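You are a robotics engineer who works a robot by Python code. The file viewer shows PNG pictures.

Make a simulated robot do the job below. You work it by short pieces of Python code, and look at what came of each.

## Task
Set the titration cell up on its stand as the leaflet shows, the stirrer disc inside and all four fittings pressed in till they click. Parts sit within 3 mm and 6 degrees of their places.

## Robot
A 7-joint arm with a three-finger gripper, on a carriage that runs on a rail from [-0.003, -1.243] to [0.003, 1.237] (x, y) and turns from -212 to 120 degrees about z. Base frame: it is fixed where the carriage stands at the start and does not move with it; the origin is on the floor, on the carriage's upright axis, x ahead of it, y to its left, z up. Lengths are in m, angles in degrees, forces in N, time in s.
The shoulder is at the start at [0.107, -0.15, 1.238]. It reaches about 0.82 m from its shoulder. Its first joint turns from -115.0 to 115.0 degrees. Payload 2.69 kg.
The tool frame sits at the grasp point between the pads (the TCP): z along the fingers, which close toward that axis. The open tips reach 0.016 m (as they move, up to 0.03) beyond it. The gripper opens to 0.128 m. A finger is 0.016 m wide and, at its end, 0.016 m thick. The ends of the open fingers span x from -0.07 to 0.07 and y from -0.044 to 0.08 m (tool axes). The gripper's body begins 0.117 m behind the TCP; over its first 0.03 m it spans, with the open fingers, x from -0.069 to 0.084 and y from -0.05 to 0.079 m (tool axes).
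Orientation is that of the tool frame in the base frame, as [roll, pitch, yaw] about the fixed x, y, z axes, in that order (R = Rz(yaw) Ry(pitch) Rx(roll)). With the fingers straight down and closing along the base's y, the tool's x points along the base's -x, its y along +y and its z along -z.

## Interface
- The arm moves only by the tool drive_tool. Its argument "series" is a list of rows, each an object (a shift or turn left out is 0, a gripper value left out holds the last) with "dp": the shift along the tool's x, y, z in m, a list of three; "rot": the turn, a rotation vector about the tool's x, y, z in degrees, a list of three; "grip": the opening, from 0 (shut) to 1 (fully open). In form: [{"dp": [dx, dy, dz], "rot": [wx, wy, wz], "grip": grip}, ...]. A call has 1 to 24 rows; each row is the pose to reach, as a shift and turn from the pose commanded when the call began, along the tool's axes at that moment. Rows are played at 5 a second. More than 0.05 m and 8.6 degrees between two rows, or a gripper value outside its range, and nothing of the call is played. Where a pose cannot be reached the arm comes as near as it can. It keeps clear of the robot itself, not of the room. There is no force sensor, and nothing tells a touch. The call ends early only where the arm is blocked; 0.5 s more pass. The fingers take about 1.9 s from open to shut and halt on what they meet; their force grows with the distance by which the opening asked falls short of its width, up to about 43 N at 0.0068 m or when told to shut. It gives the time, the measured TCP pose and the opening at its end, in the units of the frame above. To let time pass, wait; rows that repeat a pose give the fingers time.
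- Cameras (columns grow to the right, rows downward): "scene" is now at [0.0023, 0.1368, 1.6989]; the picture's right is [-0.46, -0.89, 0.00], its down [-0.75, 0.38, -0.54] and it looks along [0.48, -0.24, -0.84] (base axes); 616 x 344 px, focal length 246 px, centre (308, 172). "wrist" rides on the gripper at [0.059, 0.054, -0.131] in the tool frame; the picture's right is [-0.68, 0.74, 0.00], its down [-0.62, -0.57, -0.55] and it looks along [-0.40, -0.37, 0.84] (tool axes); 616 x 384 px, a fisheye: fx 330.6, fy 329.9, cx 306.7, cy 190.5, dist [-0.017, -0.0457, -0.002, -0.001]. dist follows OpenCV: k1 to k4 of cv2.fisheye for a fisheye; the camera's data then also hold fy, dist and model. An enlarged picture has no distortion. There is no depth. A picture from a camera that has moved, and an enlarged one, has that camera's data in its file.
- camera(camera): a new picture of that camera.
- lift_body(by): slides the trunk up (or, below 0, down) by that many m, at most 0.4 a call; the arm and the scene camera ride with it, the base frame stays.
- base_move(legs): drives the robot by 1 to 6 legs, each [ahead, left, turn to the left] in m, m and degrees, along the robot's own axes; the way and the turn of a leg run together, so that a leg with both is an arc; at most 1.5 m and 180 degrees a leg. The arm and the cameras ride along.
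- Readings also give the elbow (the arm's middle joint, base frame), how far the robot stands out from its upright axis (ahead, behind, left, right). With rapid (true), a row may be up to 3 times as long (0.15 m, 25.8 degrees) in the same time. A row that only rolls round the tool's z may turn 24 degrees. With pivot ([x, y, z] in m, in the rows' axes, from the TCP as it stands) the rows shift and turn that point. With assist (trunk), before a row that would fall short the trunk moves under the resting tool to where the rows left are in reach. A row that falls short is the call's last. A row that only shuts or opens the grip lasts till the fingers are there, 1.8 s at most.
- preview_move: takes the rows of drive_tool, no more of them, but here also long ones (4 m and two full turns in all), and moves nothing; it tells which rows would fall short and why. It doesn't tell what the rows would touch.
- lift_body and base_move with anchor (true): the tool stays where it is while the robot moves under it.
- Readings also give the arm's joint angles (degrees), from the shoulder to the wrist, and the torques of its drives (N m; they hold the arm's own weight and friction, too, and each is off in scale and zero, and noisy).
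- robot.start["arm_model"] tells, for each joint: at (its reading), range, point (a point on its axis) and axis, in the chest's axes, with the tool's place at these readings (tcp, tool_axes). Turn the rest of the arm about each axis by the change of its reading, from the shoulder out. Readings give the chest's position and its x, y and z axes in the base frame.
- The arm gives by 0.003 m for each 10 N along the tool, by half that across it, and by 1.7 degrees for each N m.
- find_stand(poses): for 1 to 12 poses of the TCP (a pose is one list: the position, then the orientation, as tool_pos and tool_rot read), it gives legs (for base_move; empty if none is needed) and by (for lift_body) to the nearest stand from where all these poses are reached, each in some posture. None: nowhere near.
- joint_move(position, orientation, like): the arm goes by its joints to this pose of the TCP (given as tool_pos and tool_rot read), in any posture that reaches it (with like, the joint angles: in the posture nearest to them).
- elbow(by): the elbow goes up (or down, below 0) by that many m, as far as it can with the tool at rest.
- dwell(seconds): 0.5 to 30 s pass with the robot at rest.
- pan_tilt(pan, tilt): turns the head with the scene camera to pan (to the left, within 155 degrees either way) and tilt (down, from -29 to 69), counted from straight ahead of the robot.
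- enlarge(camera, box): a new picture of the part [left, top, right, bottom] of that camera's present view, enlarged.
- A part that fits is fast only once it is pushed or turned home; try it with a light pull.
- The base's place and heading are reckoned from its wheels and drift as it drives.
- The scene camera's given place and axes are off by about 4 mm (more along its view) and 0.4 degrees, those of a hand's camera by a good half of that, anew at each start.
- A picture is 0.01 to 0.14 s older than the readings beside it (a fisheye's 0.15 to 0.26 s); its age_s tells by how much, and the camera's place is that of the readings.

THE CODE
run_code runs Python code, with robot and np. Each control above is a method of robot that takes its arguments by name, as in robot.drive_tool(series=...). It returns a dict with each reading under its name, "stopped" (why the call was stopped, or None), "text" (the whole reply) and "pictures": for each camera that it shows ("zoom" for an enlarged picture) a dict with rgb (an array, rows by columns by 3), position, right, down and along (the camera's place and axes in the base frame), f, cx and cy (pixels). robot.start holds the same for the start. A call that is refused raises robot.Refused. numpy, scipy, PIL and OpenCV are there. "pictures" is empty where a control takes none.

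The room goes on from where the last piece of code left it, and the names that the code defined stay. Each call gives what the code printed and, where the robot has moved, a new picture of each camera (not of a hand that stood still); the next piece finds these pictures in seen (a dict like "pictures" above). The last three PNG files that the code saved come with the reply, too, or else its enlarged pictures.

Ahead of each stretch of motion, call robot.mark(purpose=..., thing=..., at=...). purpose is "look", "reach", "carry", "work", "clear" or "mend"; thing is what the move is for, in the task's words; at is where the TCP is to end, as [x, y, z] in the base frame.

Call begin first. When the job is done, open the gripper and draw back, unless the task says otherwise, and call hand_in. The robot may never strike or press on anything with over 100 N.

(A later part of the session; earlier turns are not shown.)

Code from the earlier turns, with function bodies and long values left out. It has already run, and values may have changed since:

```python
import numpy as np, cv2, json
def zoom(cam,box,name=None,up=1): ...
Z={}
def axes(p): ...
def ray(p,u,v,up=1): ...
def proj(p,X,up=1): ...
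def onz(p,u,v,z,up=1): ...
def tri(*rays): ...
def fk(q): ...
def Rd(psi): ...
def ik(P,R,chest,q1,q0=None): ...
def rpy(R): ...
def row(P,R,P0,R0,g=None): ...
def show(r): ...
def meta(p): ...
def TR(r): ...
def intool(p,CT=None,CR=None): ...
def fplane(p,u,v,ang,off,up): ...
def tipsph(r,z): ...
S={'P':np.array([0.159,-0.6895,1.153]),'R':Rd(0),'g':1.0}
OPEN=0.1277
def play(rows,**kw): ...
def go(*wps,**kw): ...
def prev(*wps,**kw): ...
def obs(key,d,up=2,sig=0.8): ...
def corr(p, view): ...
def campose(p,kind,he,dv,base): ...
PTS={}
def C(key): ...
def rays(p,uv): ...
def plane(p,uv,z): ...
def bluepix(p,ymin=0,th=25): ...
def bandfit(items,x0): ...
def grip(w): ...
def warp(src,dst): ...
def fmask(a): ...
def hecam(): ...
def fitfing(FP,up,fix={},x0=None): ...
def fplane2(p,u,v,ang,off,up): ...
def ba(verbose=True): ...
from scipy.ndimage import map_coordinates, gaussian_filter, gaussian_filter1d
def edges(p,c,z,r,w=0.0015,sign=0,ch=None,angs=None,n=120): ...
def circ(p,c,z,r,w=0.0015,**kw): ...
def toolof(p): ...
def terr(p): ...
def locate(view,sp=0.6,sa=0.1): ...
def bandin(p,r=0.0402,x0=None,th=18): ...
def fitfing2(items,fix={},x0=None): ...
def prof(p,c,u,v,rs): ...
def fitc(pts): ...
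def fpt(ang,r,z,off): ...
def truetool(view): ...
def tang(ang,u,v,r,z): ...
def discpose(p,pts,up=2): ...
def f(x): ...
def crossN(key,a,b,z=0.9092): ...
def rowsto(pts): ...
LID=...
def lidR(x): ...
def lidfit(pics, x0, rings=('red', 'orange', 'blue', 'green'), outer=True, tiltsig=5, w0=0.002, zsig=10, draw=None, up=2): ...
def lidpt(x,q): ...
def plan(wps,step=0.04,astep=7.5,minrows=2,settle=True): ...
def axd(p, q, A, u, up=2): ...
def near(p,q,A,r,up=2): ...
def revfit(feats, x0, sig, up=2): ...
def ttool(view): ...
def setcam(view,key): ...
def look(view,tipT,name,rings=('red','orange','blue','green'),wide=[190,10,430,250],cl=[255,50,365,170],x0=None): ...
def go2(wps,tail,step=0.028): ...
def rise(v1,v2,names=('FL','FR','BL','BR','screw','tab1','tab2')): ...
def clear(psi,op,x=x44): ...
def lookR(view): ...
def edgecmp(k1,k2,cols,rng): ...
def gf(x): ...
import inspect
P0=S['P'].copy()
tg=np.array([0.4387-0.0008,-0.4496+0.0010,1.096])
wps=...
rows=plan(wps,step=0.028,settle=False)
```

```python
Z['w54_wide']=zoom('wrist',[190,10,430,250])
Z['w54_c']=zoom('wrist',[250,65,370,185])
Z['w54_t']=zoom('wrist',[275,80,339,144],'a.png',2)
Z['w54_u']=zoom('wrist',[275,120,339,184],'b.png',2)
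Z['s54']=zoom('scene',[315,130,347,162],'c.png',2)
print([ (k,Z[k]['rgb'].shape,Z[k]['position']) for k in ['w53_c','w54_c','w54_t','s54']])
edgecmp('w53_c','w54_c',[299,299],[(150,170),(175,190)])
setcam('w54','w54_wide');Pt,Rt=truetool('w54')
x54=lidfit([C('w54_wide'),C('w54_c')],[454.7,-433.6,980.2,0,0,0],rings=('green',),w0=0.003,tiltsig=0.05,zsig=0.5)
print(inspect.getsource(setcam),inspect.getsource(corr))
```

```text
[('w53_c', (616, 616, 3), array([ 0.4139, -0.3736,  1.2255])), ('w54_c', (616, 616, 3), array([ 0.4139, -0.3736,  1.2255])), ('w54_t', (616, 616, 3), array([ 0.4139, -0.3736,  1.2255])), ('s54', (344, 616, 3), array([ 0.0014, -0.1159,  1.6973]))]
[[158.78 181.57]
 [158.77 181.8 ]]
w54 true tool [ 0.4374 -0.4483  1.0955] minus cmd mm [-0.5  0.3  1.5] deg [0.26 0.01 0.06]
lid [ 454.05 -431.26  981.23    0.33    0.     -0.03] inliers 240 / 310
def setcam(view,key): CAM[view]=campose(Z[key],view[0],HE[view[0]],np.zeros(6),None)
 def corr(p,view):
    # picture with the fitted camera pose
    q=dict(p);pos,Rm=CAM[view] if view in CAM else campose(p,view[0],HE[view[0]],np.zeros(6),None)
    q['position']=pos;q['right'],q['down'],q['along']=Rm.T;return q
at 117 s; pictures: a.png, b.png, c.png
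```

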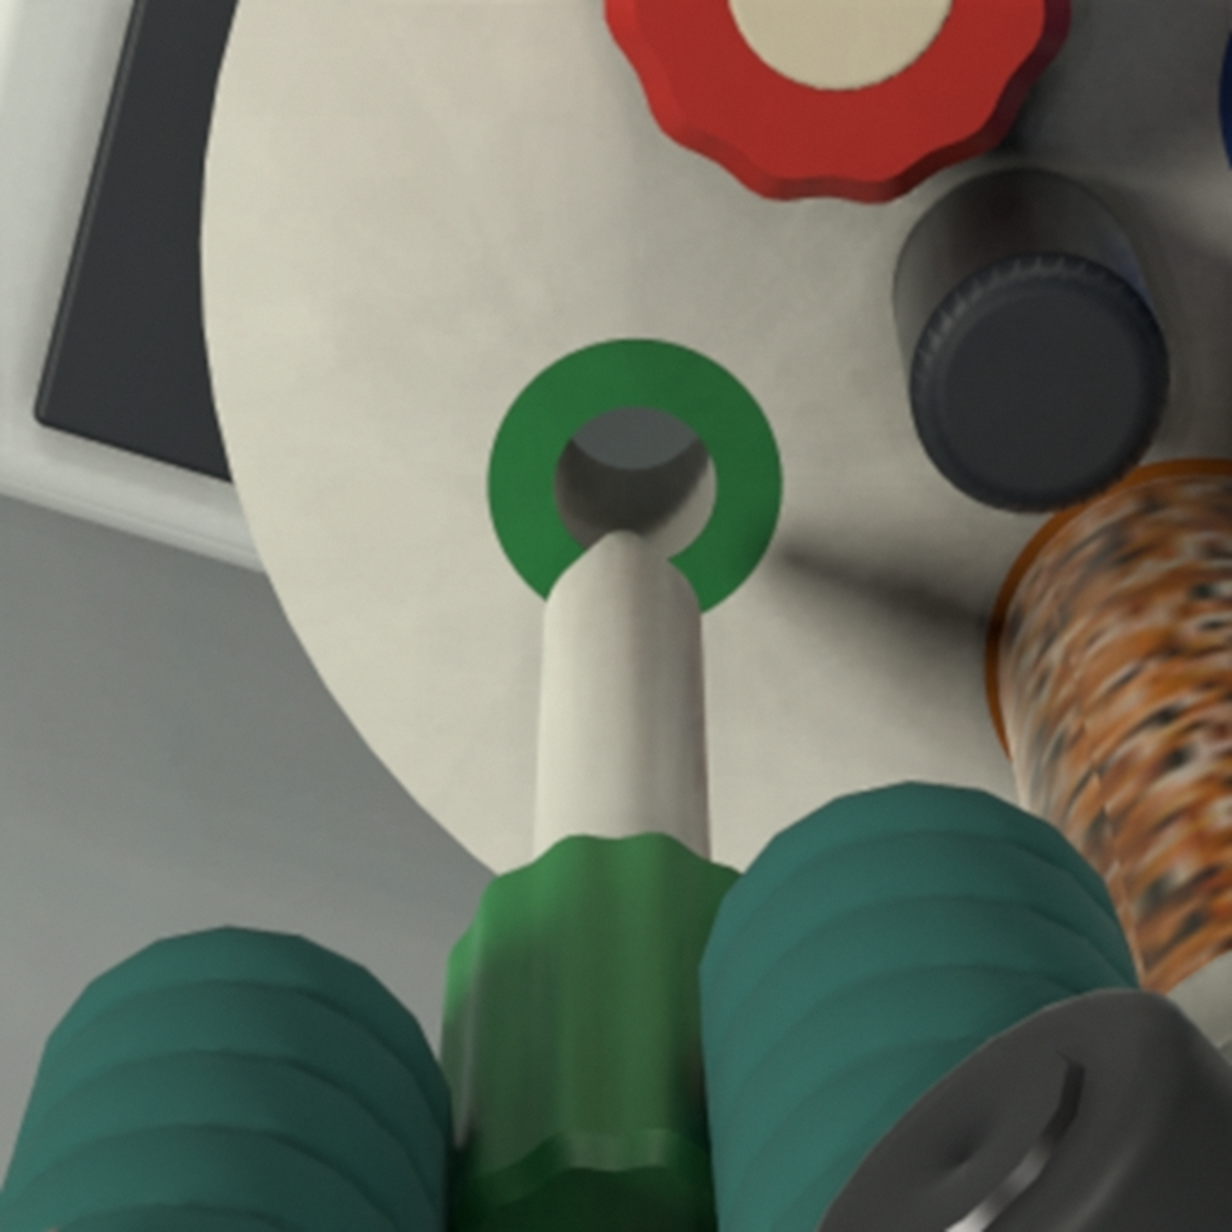

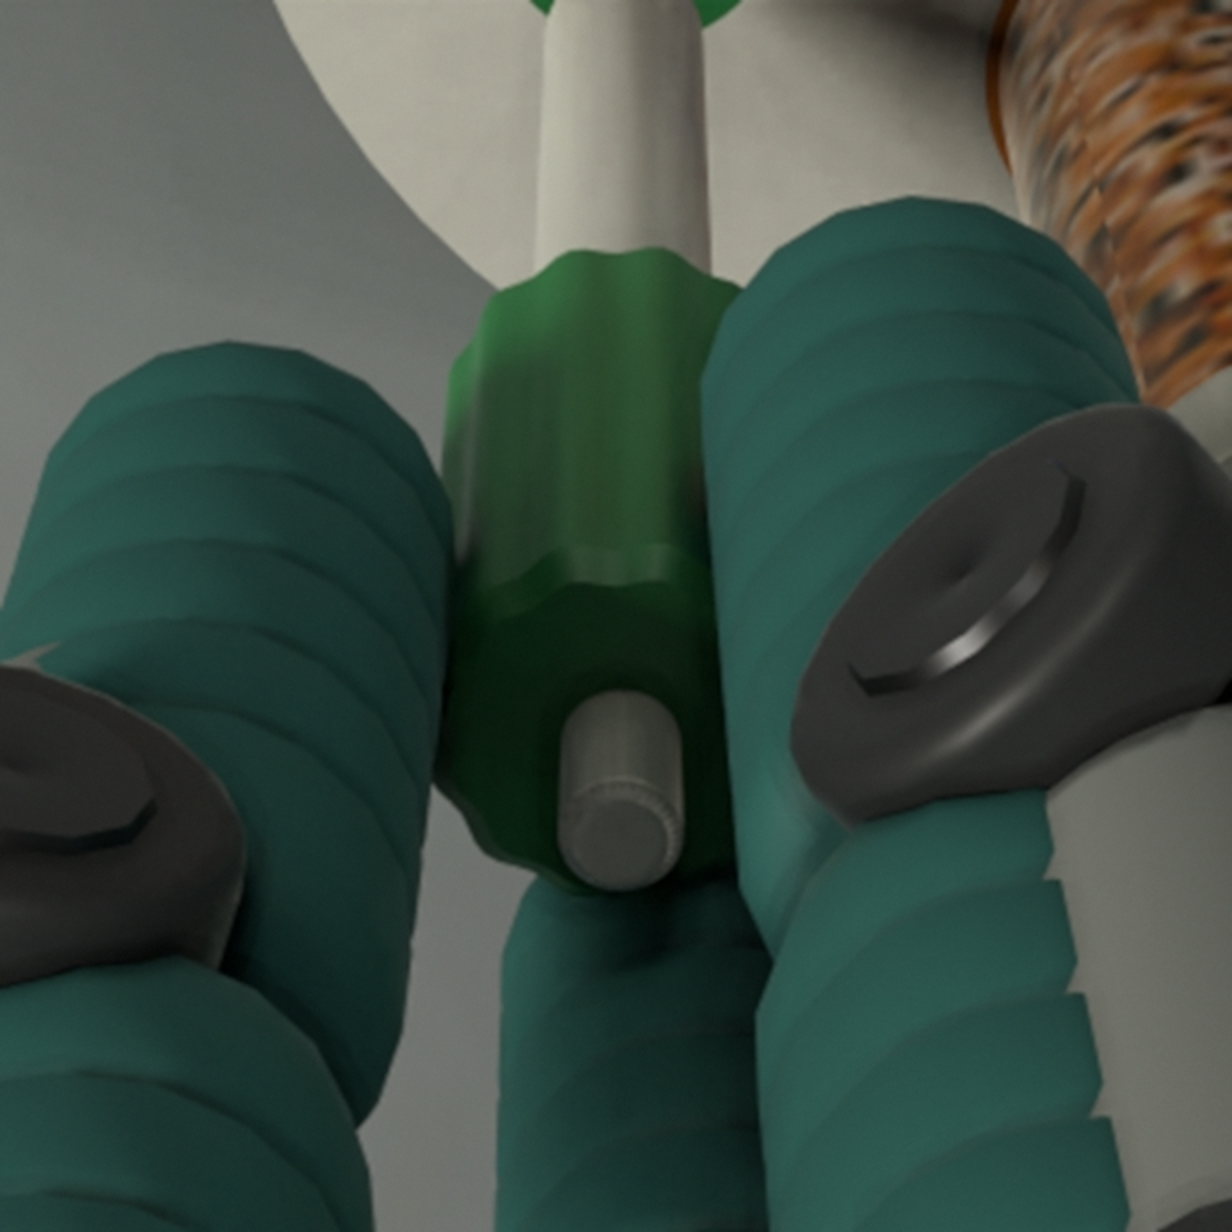

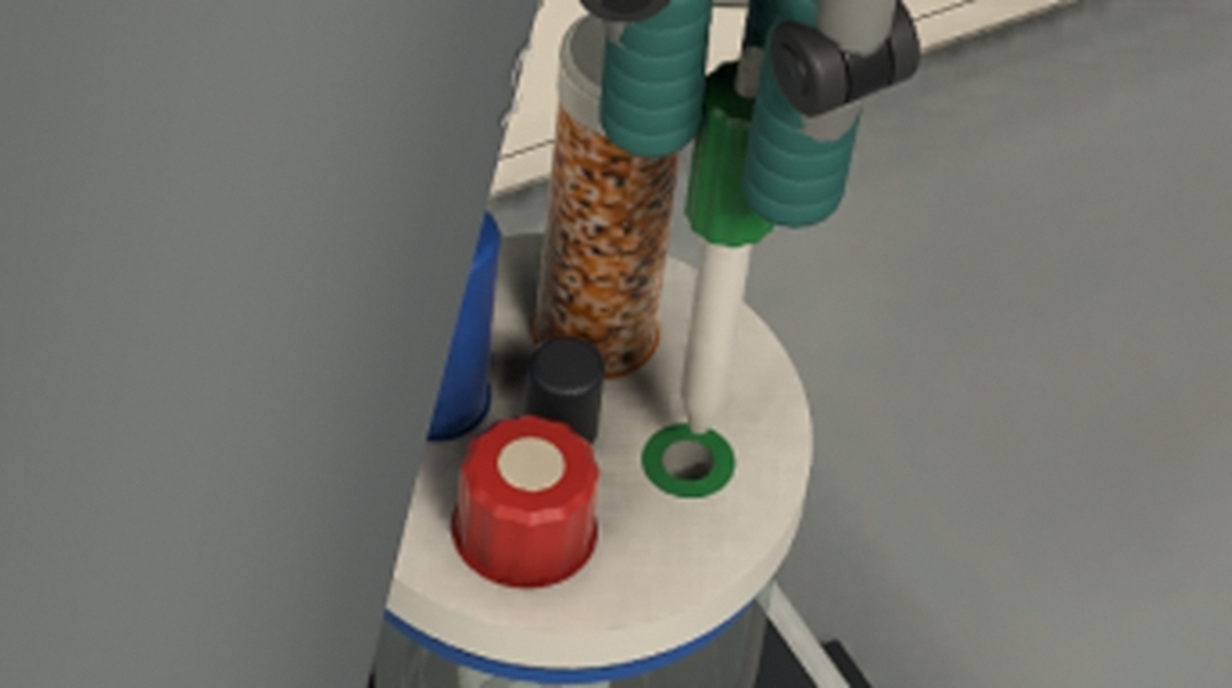

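```python
pt,pu=C('w54_t'),C('w54_u')
feats=[(pt,'t',4.0,0,[(543,630),(539,720),(535,820),(702,630),(706,720),(709,820)]),
(pt,'c',7.47,37.2,[(572,835),(660,832),(497,877),(735,868),(450,948)]),
(pt,'c',7.47,8.8,[(568,1131),(665,1131)]),
(pu,'t',2.2,0,[(560,760),(558,820),(681,760),(683,820)]),
(pu,'c',2.2,0.4,[(620,890)]),(pu,'c',2.2,7.5,[(620,690)])]
x0=np.r_[Pt*1000-[0,0,11.3],0,0]
for sig in ([0.3,0.3,1,3,3],[0.1,0.1,1,3,3],[3,3,3,3,3]):
    xg,ax=revfit(feats,x0,np.array(sig))
    H=lidpt(x54,LID['green'][0])
    print('top-tool',(xg[:3]-Pt*1000).round(2),'shoulder-tool',((ax(37.2)-Pt)*1000).round(2),'axis at lid - hole',((ax(xg[2]-x54[2])-H)*1000).round(2))
# triangulate the tip, each camera pinned on the port
ps=dict(Z['s54']);d=rays(ps,np.array([[688,461]])/2.)[0];t=(H-ps['position'])@d;ps['position']=H-d*t
o1,d1=ps['position'],rays(ps,np.array([[701,429]])/2.)[0];o2,d2=pt['position'],rays(pt,np.array([[625,545]])/2.)[0]
A=np.array([d1,-d2]).T;tt=np.linalg.lstsq(A,o2-o1,rcond=None)[0];X1,X2=o1+d1*tt[0],o2+d2*tt[1]
print('tip-hole',((X1-H)*1000).round(2),((X2-H)*1000).round(2),'tip-tool',((X2-Pt)*1000).round(2),'H',H)
print('hole px',proj(pt,H[None])*2)
for dz in (4,6,8,10,12):
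    t=(H[2]+dz*1e-3-o2[2])/d2[2];t1=(H[2]+dz*1e-3-o1[2])/d1[2];print(dz,((o2+d2*t-H)*1000).round(2),((o1+d1*t1-H)*1000).round(2))
```

```text
rev [ 437.26 -448.33 1084.24    0.24    0.09] res mm [ 0.01  0.   -0.03 -0.01  0.02 -0.02  0.01  0.03 -0.04 -0.03  0.03  0.06  0.01  0.01  0.03  0.    0.03  0.   -0.06]
top-tool [ -0.18  -0.   -11.22] shoulder-tool [ -0.03   0.06 -48.42] axis at lid - hole [-0.46 -0.81  0.01]
rev [ 437.29 -448.35 1084.19    0.22    0.1 ] res mm [ 0.   -0.   -0.03 -0.    0.02 -0.02  0.01  0.03 -0.03 -0.03  0.04  0.07  0.01  0.03  0.04 -0.01  0.01  0.   -0.06]
top-tool [ -0.15  -0.02 -11.27] shoulder-tool [ -0.01   0.05 -48.47] axis at lid - hole [-0.47 -0.82  0.01]
rev [ 437.19 -448.11 1084.66    0.27   -0.01] res mm [ 0.01 -0.   -0.04 -0.01  0.01 -0.02  0.01  0.04 -0.04 -0.02  0.02  0.04 -0.01  0.    0.02 -0.    0.03 -0.02 -0.06]
top-tool [ -0.25   0.21 -10.8 ] shoulder-tool [ -0.08   0.21 -48.  ] axis at lid - hole [-0.46 -0.78  0.01]
tip-hole [-0.74 -1.14  9.03] [-0.52 -0.4   8.82] tip-tool [   0.18    0.58 -105.42] H [ 0.4381 -0.4473  0.9812]
hole px [[635.7755 487.6615]]
4 [-0.02 -1.92  4.  ] [ 2.4  -3.52  4.  ]
6 [-0.23 -1.29  6.  ] [ 1.15 -2.57  6.  ]
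8 [-0.43 -0.66  8.  ] [-0.1  -1.63  8.  ]
10 [-0.64 -0.02 10.  ] [-1.34 -0.69 10.  ]
12 [-0.84  0.61 12.  ] [-2.59  0.25 12.  ]
at 117 s; pictures: none, as the robot has not moved
```

```python
XY=S['P'][:2]+np.array([0.00045,0.0007])
r=play(rowsto([(np.r_[XY,z],) for z in (1.090,1.084,1.078,1.073,1.071)]))
Z['w55_wide']=zoom('wrist',[190,10,430,250])
Z['w55_t']=zoom('wrist',[275,80,339,144],'a.png',2)
Z['w55_c']=zoom('wrist',[250,65,370,185])
Z['w55_u']=zoom('wrist',[275,120,339,184])
Z['s55']=zoom('scene',[315,130,347,162],'c.png',2)
setcam('w55','w55_wide');Pt5,Rt5=truetool('w55')
x55=lidfit([C('w55_wide'),C('w55_c')],x54,rings=('green',),w0=0.003,tiltsig=0.05,zsig=0.5)
gT=lambda s:(ax(s)-Pt)@Rt
xg,ax=revfit(feats,x0,np.array([0.3,0.3,1,3,3]));GT={s:gT(s) for s in (37.2,50,60,70,80,94)}
print('stem-hole',((Pt5+Rt5@GT[80]-lidpt(x55,LID['green'][0]))*1000).round(2),'tool-lid',Pt5[2]*1000-x55[2])
edgecmp('w54_u','w55_u',[286,330,310],[(115,135),(115,135),(435,455)])
```

```text
5 rows; cmd [ 0.4383 -0.4479  1.071 ] err mm [-0.1 -1.   0.4] deg [ 0.27  0.07 -0.1 ] open 0.0146 stopped None t 118.2 q [-23.7, 71.9, 27.5, 108.6, -13.4, 51.4, -31.5] tq [-0.84, -0.32, -11.1, -3.68, -0.03, -0.01, 0.05] chest z 1.256
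w55 true tool [ 0.4369 -0.4496  1.0731] minus cmd mm [-1.4 -1.7  2.1] deg [ 0.23 -0.03 -0.03]
lid [ 453.33 -433.88  979.93    0.09    0.     -0.02] inliers 177 / 271
rev [ 437.26 -448.33 1084.24    0.24    0.09] res mm [ 0.01  0.   -0.03 -0.01  0.02 -0.02  0.01  0.03 -0.04 -0.03  0.03  0.06  0.01  0.01  0.03  0.    0.03  0.   -0.06]
stem-hole [-0.24  0.36  1.97] tool-lid 93.18972263383262
[[124.75 123.32 444.49]
 [124.75 123.4  444.42]]
at 118 s; pictures: scene, wrist, a.png, c.png
```

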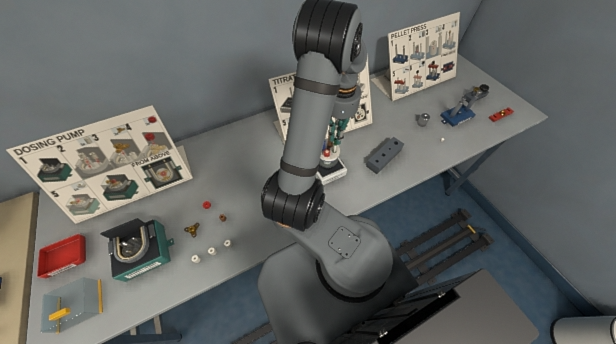

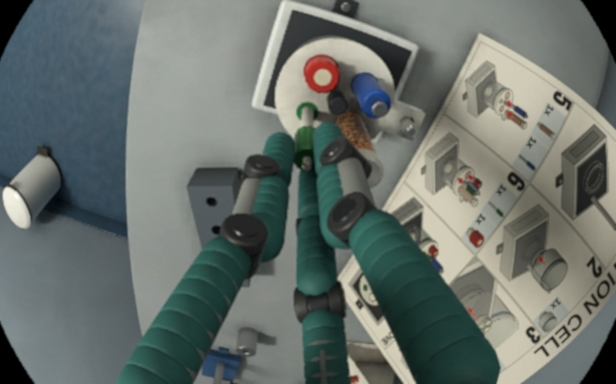

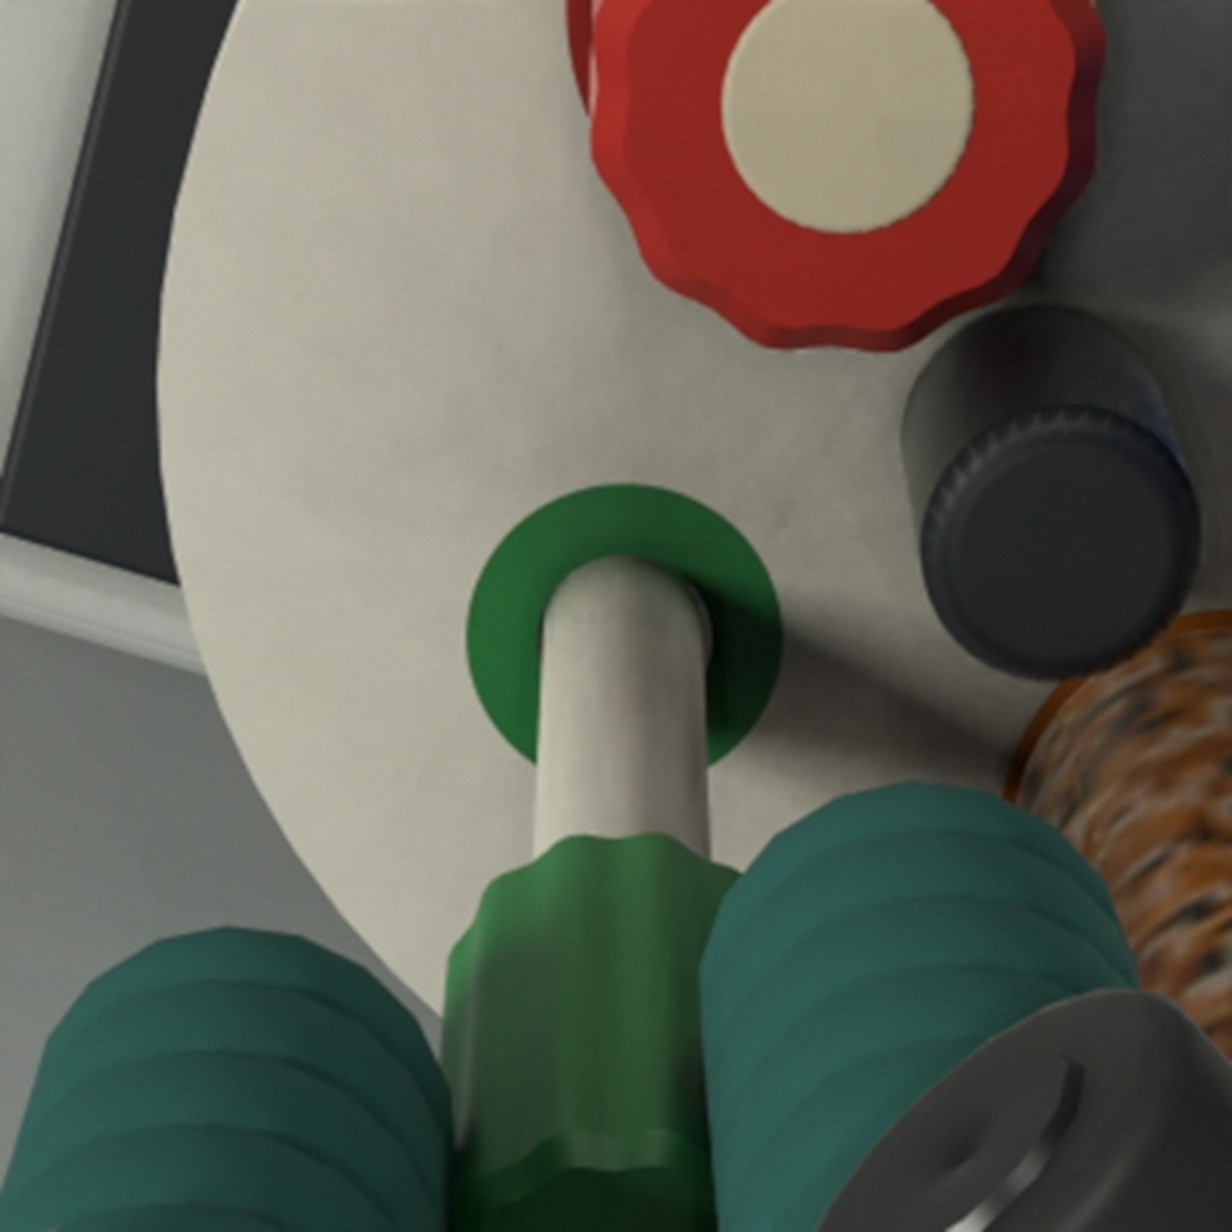

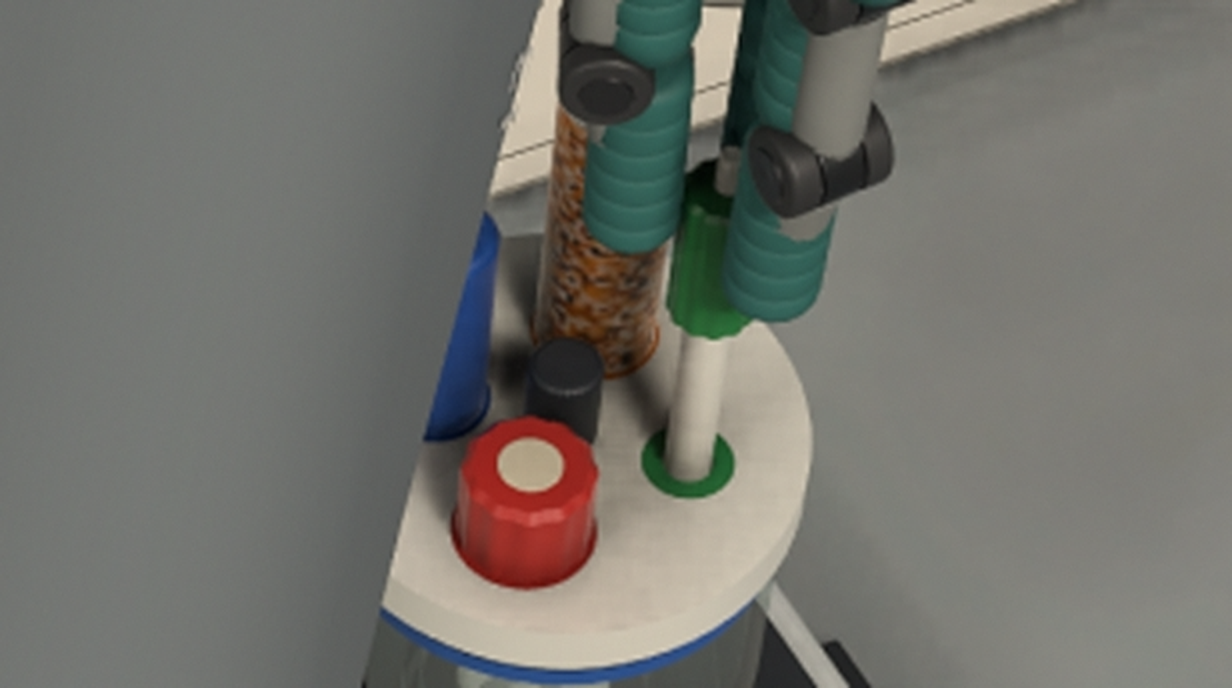

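```python
H5=lidpt(x55,LID['green'][0])
ps=dict(Z['s55']);d=rays(ps,np.array([[688,461]])/2.)[0];t=(H5-ps['position'])@d;ps['position']=H5-d*t
def tri2(p1,u1,p2,u2):
    o1,d1=p1['position'],rays(p1,np.array([u1])/2.)[0];o2,d2=p2['position'],rays(p2,np.array([u2])/2.)[0]
    tt=np.linalg.lstsq(np.array([d1,-d2]).T,o2-o1,rcond=None)[0];return o1+d1*tt[0],o2+d2*tt[1]
a,b=tri2(ps,(605,90),C('w55_c'),(820,882))
e=np.array([np.cos(np.radians(60)),np.sin(np.radians(60)),0]);l=np.array([-e[1],e[0],0])
for X in (a,b):
    v=(X-Pt5)*1000;print('cap radial',round(v@e,1),'lateral',round(v@l,1),'z',round(v[2],1))
for n,q in (('orange',(32,0)),('blue',(32,32)),('knob',(16,16)),('red',(0,32))):
    q=np.r_[q,0];print(n,round(q@e,1),round(q@l,1))
```

```text
cap radial 22.1 lateral 9.5 z 11.4
cap radial 21.5 lateral 9.3 z 11.6
orange 16.0 -27.7
blue 43.7 -11.7
knob 21.9 -5.9
red 27.7 16.0
at 118 s; pictures: none, as the robot has not moved
```

```python
XY=S['P'][:2]+np.array([0.0001,-0.0002])
r=play(rowsto([(np.r_[XY,z],) for z in (1.066,1.057,1.047,1.038,1.033,1.0305,1.030)]))
def snap(v):
    Z[v+'_wide']=zoom('wrist',[190,10,430,250],'b.png',2)
    Z[v+'_c']=zoom('wrist',[250,75,370,195],'a.png',2)
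    Z[v+'_u']=zoom('wrist',[275,120,339,184])
    Z['s'+v[1:]]=zoom('scene',[315,130,347,162],'c.png',2)
    setcam(v,v+'_wide');P,R=truetool(v)
    x=lidfit([C(v+'_wide'),C(v+'_c')],x55,rings=('green',),w0=0.003,tiltsig=0.05,zsig=5)
    print('shoulder-hole',((P+R@GT[37.2]-lidpt(x,LID['green'][0]))*1000).round(2),'tool-lid',round(P[2]*1000-x[2],2))
    edgecmp('w54_u',v+'_u',[286,330,310],[(105,145),(105,145),(425,465)])
    return x
x56=snap('w56')
```

```text
7 rows; cmd [ 0.4384 -0.4481  1.03  ] err mm [ 0.4 -1.5 -0.1] deg [ 0.1   0.17 -0.1 ] open 0.0146 stopped None t 119.8 q [-24.9, 73.1, 33.5, 109.8, -11.0, 42.7, -28.9] tq [-1.48, -0.55, -11.49, -3.14, 0.26, 0.03, 0.0] chest z 1.256
w56 true tool [ 0.4388 -0.4497  1.031 ] minus cmd mm [ 0.3 -1.6  1. ] deg [ 0.01 -0.02 -0.04]
lid [ 454.32 -433.85  981.23    0.32    0.01    0.  ] inliers 93 / 140
shoulder-hole [0.37 0.08 1.34] tool-lid 49.76
[[124.75 123.32 444.49]
 [110.96 111.83 444.52]]
at 120 s; pictures: scene, wrist, b.png, a.png, c.png
```

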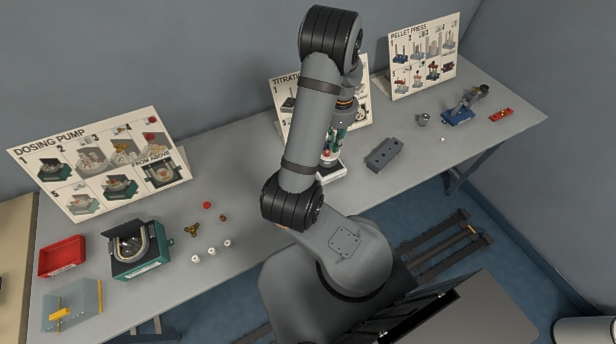

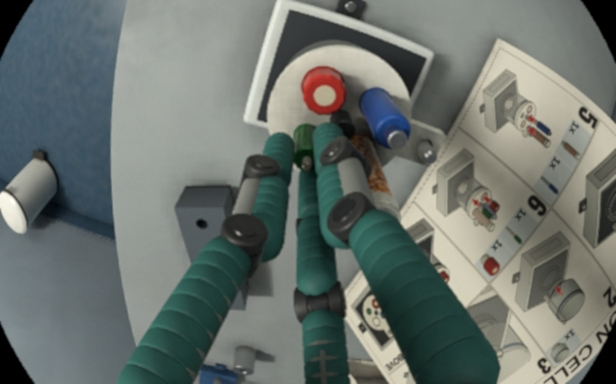

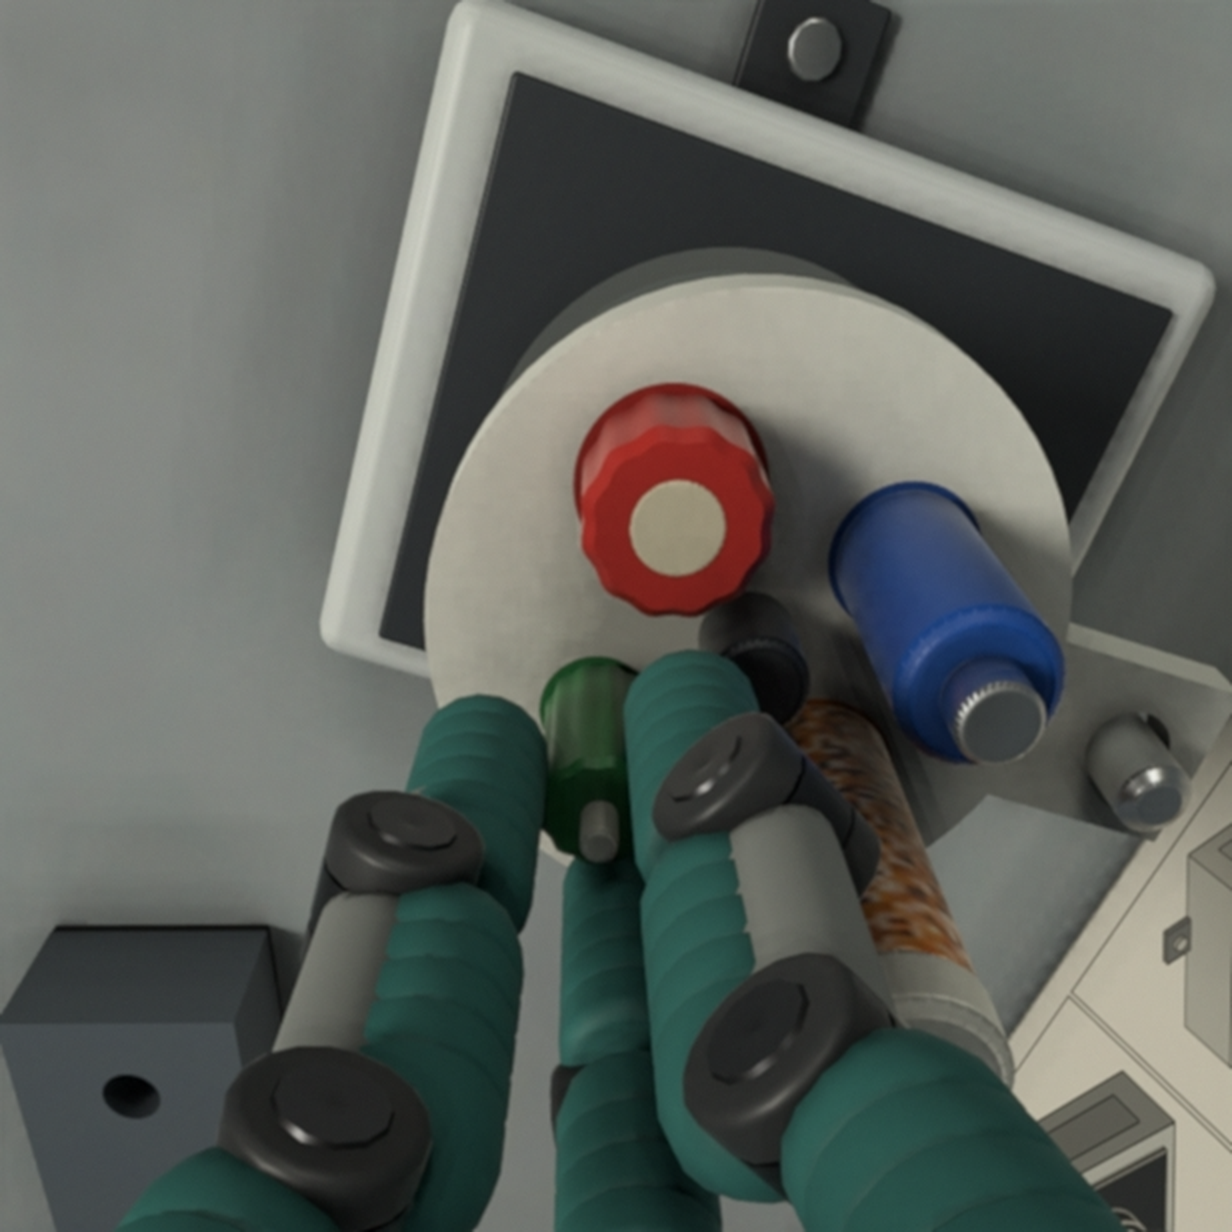

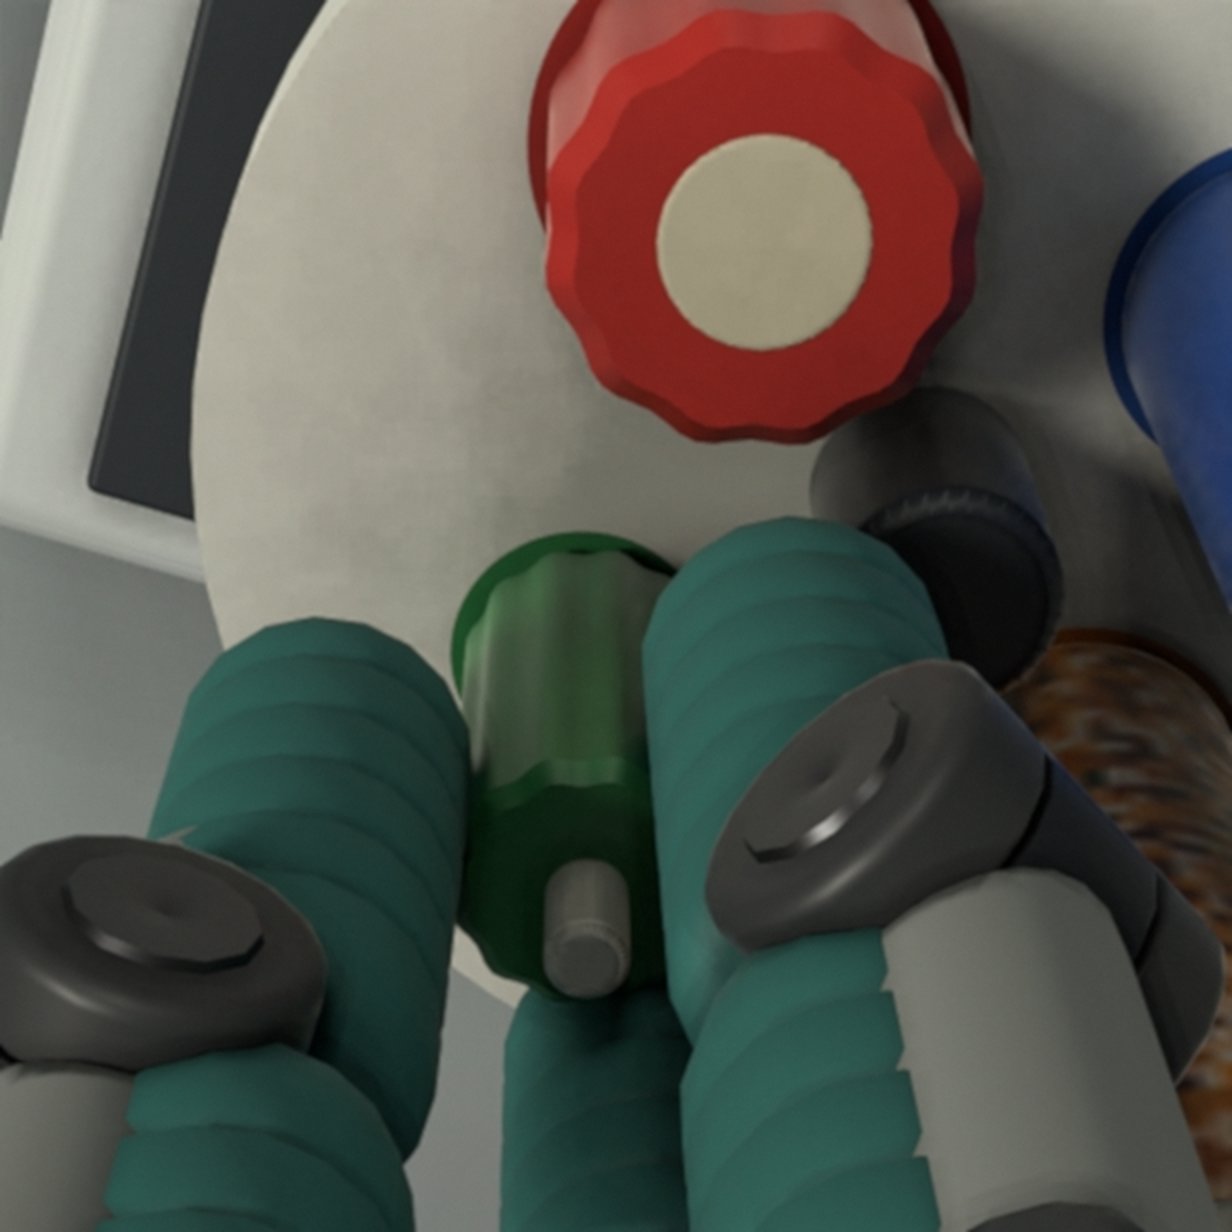

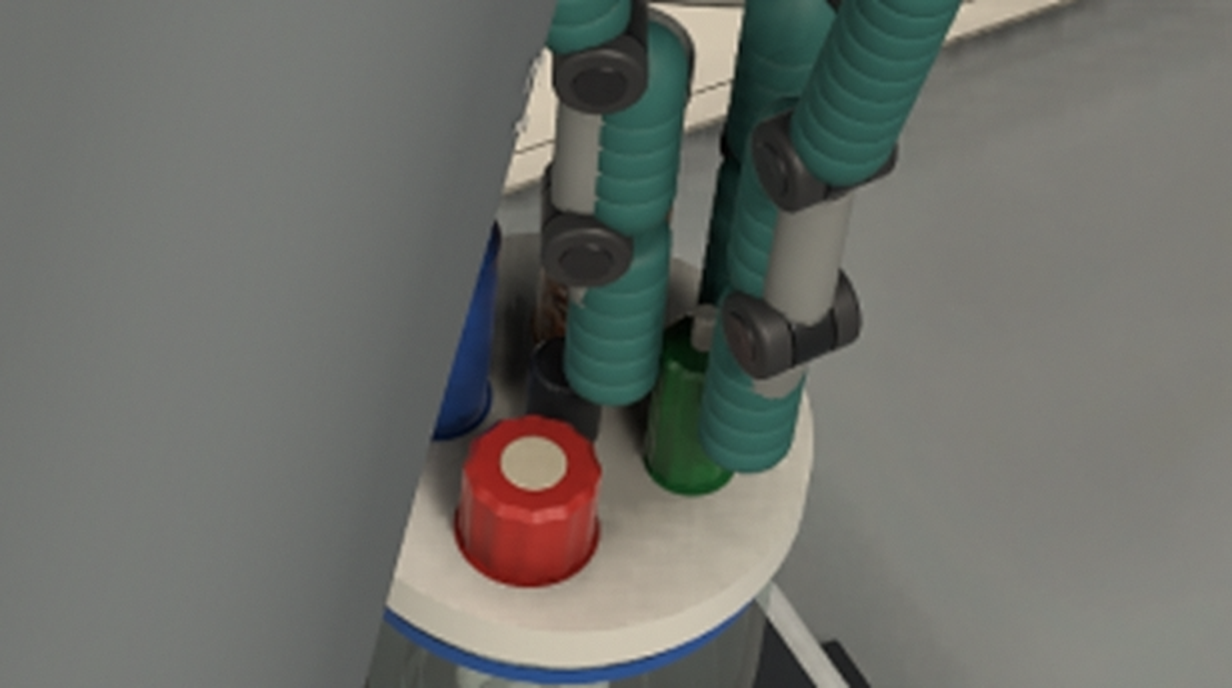

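```python
XY=S['P'][:2].copy()
robot.mark(purpose='work',thing='green burette tip fitting',at=[float(XY[0]),float(XY[1]),1.0230])
r=play(rowsto([(np.r_[XY,z],) for z in (1.028,1.026,1.0243,1.0230)]))
x57=snap('w57');rise('w56','w57')
```

```text
4 rows; cmd [ 0.4384 -0.4481  1.023 ] err mm [-0.5 -2.   6.1] deg [ 0.14  0.04 -0.1 ] open 0.0146 stopped None t 120.7 q [-24.8, 73.1, 33.9, 109.8, -10.8, 42.3, -29.1] tq [0.21, 0.07, -7.19, -1.23, 0.2, -0.13, -0.06] chest z 1.256
w57 true tool [ 0.4374 -0.4492  1.0284] minus cmd mm [-1.1 -1.1  5.4] deg [ 0.19 -0.11 -0.03]
lid [ 453.46 -433.02  980.09   -0.5     0.     -0.01] inliers 103 / 147
shoulder-hole [ 0.14 -0.33 -0.11] tool-lid 48.3
[[124.75 123.32 444.49]
 [114.71 113.84 444.72]]
camera moved mm [-0.74 -0.9  -1.25] res [ 0.  -0.1 -0.1  0.4 -0.  -0.1 -0.6 -1.1  0.3  0.5]
at 121 s; pictures: scene, wrist, b.png, a.png, c.png
```

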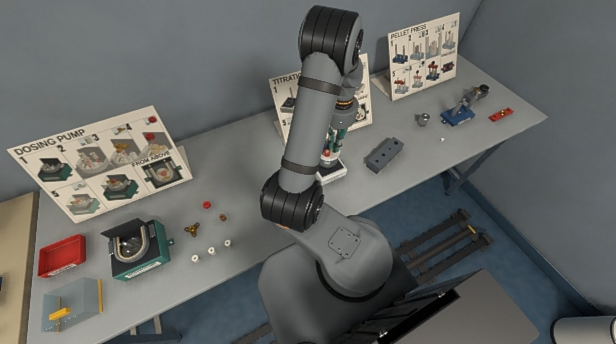

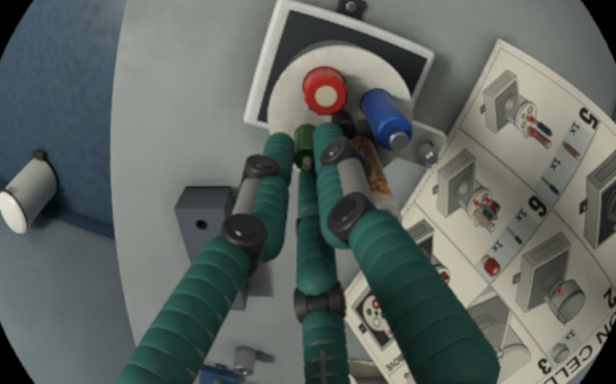

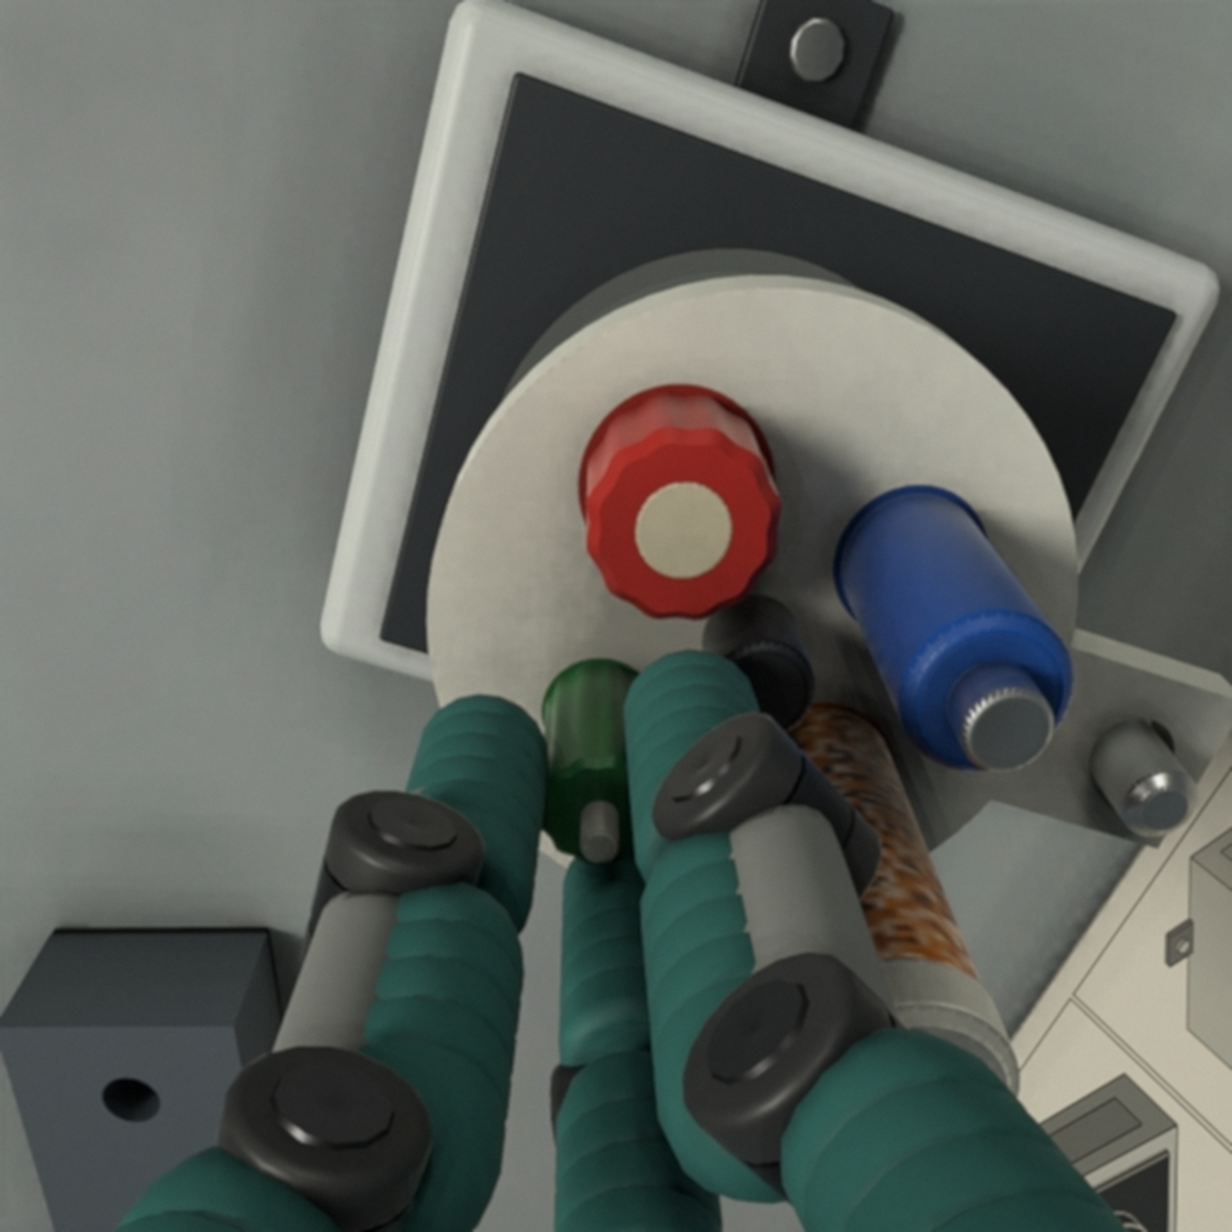

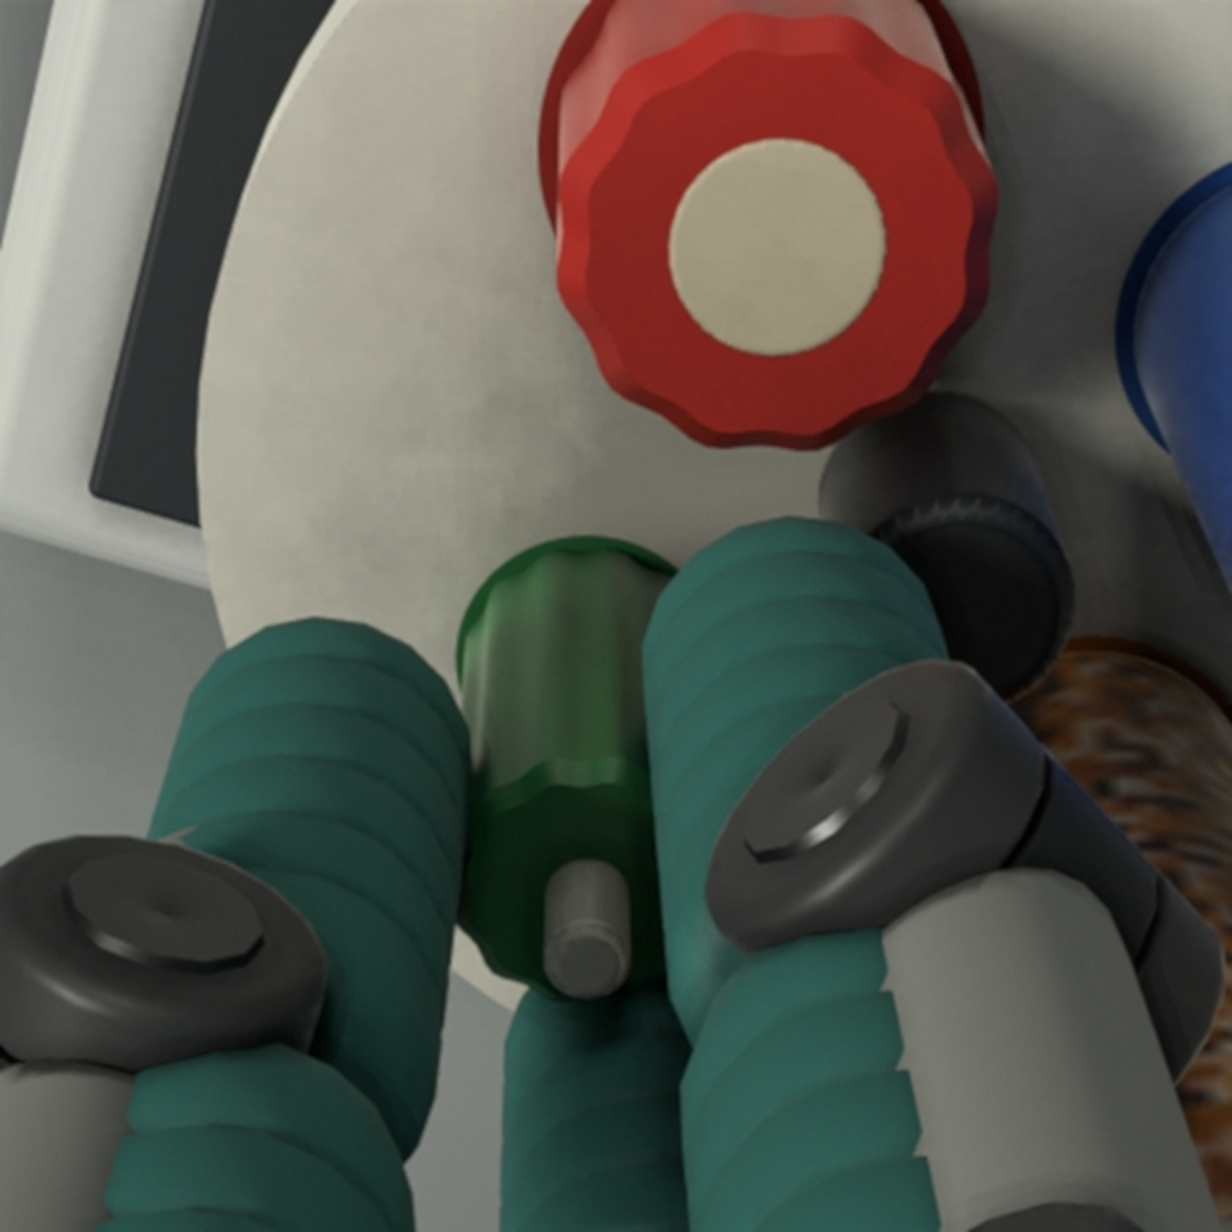

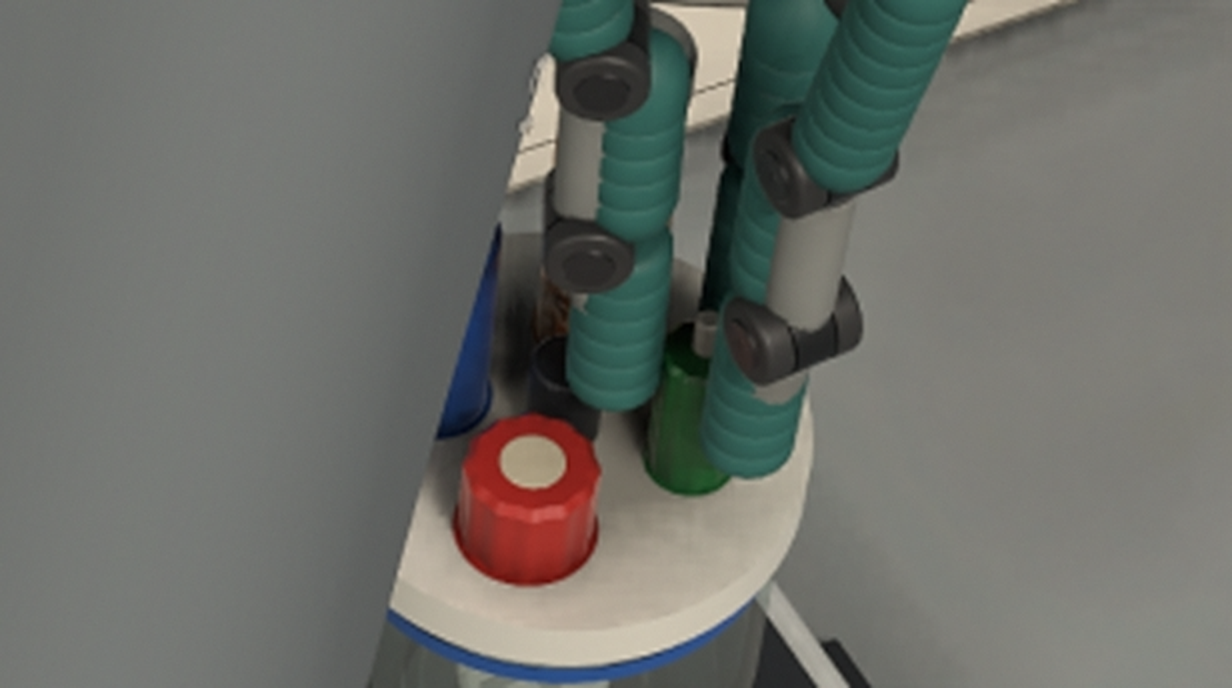

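```python
robot.mark(purpose='work',thing='green burette tip fitting',at=[float(XY[0]),float(XY[1]),1.0317])
r=play(rowsto([(np.r_[XY,z],) for z in (1.0265,1.0295,1.0317)]))
x58=snap('w58');rise('w57','w58')
for k in ('s57','s58'):
    g=gaussian_filter(Z[k]['rgb'].astype(float).mean(2),0.8)
edgecmp('s57','s58',[250,285,345,265],[(318,328),(320,330),(240,252),(286,297)])
edgecmp('w57_c','w58_c',[293,380,380,470],[(262,272),(62,76),(170,184),(190,202)])
```

```text
3 rows; cmd [ 0.4384 -0.4481  1.0317] err mm [ 0.2 -1.3 -2.3] deg [ 0.1   0.17 -0.1 ] open 0.0146 stopped None t 121.8 q [-24.8, 72.9, 33.3, 109.9, -11.2, 42.8, -28.9] tq [0.08, -0.2, -13.13, -3.81, 0.05, 0.11, -0.02] chest z 1.2565
w58 true tool [ 0.4387 -0.4497  1.0313] minus cmd mm [ 0.2 -1.6 -0.4] deg [0.11 0.12 0.04]
lid [ 453.63 -432.74  982.71    2.57   -0.01    0.  ] inliers 73 / 139
shoulder-hole [ 0.17 -0.27  0.17] tool-lid 48.6
[[124.75 123.32 444.49]
 [113.97 112.95 445.01]]
camera moved mm [0.78 0.65 1.21] res [ 0.4  0.  -0.1 -0.4 -0.1  0.6 -0.6  0.3  0.8 -0.2]
[[332.06 333.9  247.73 292.72]
 [326.22 330.33 244.75 289.73]]
[[267.35  69.9  176.4  195.58]
 [267.01  68.71 175.07 195.34]]
at 122 s; pictures: scene, wrist, b.png, a.png, c.png
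```

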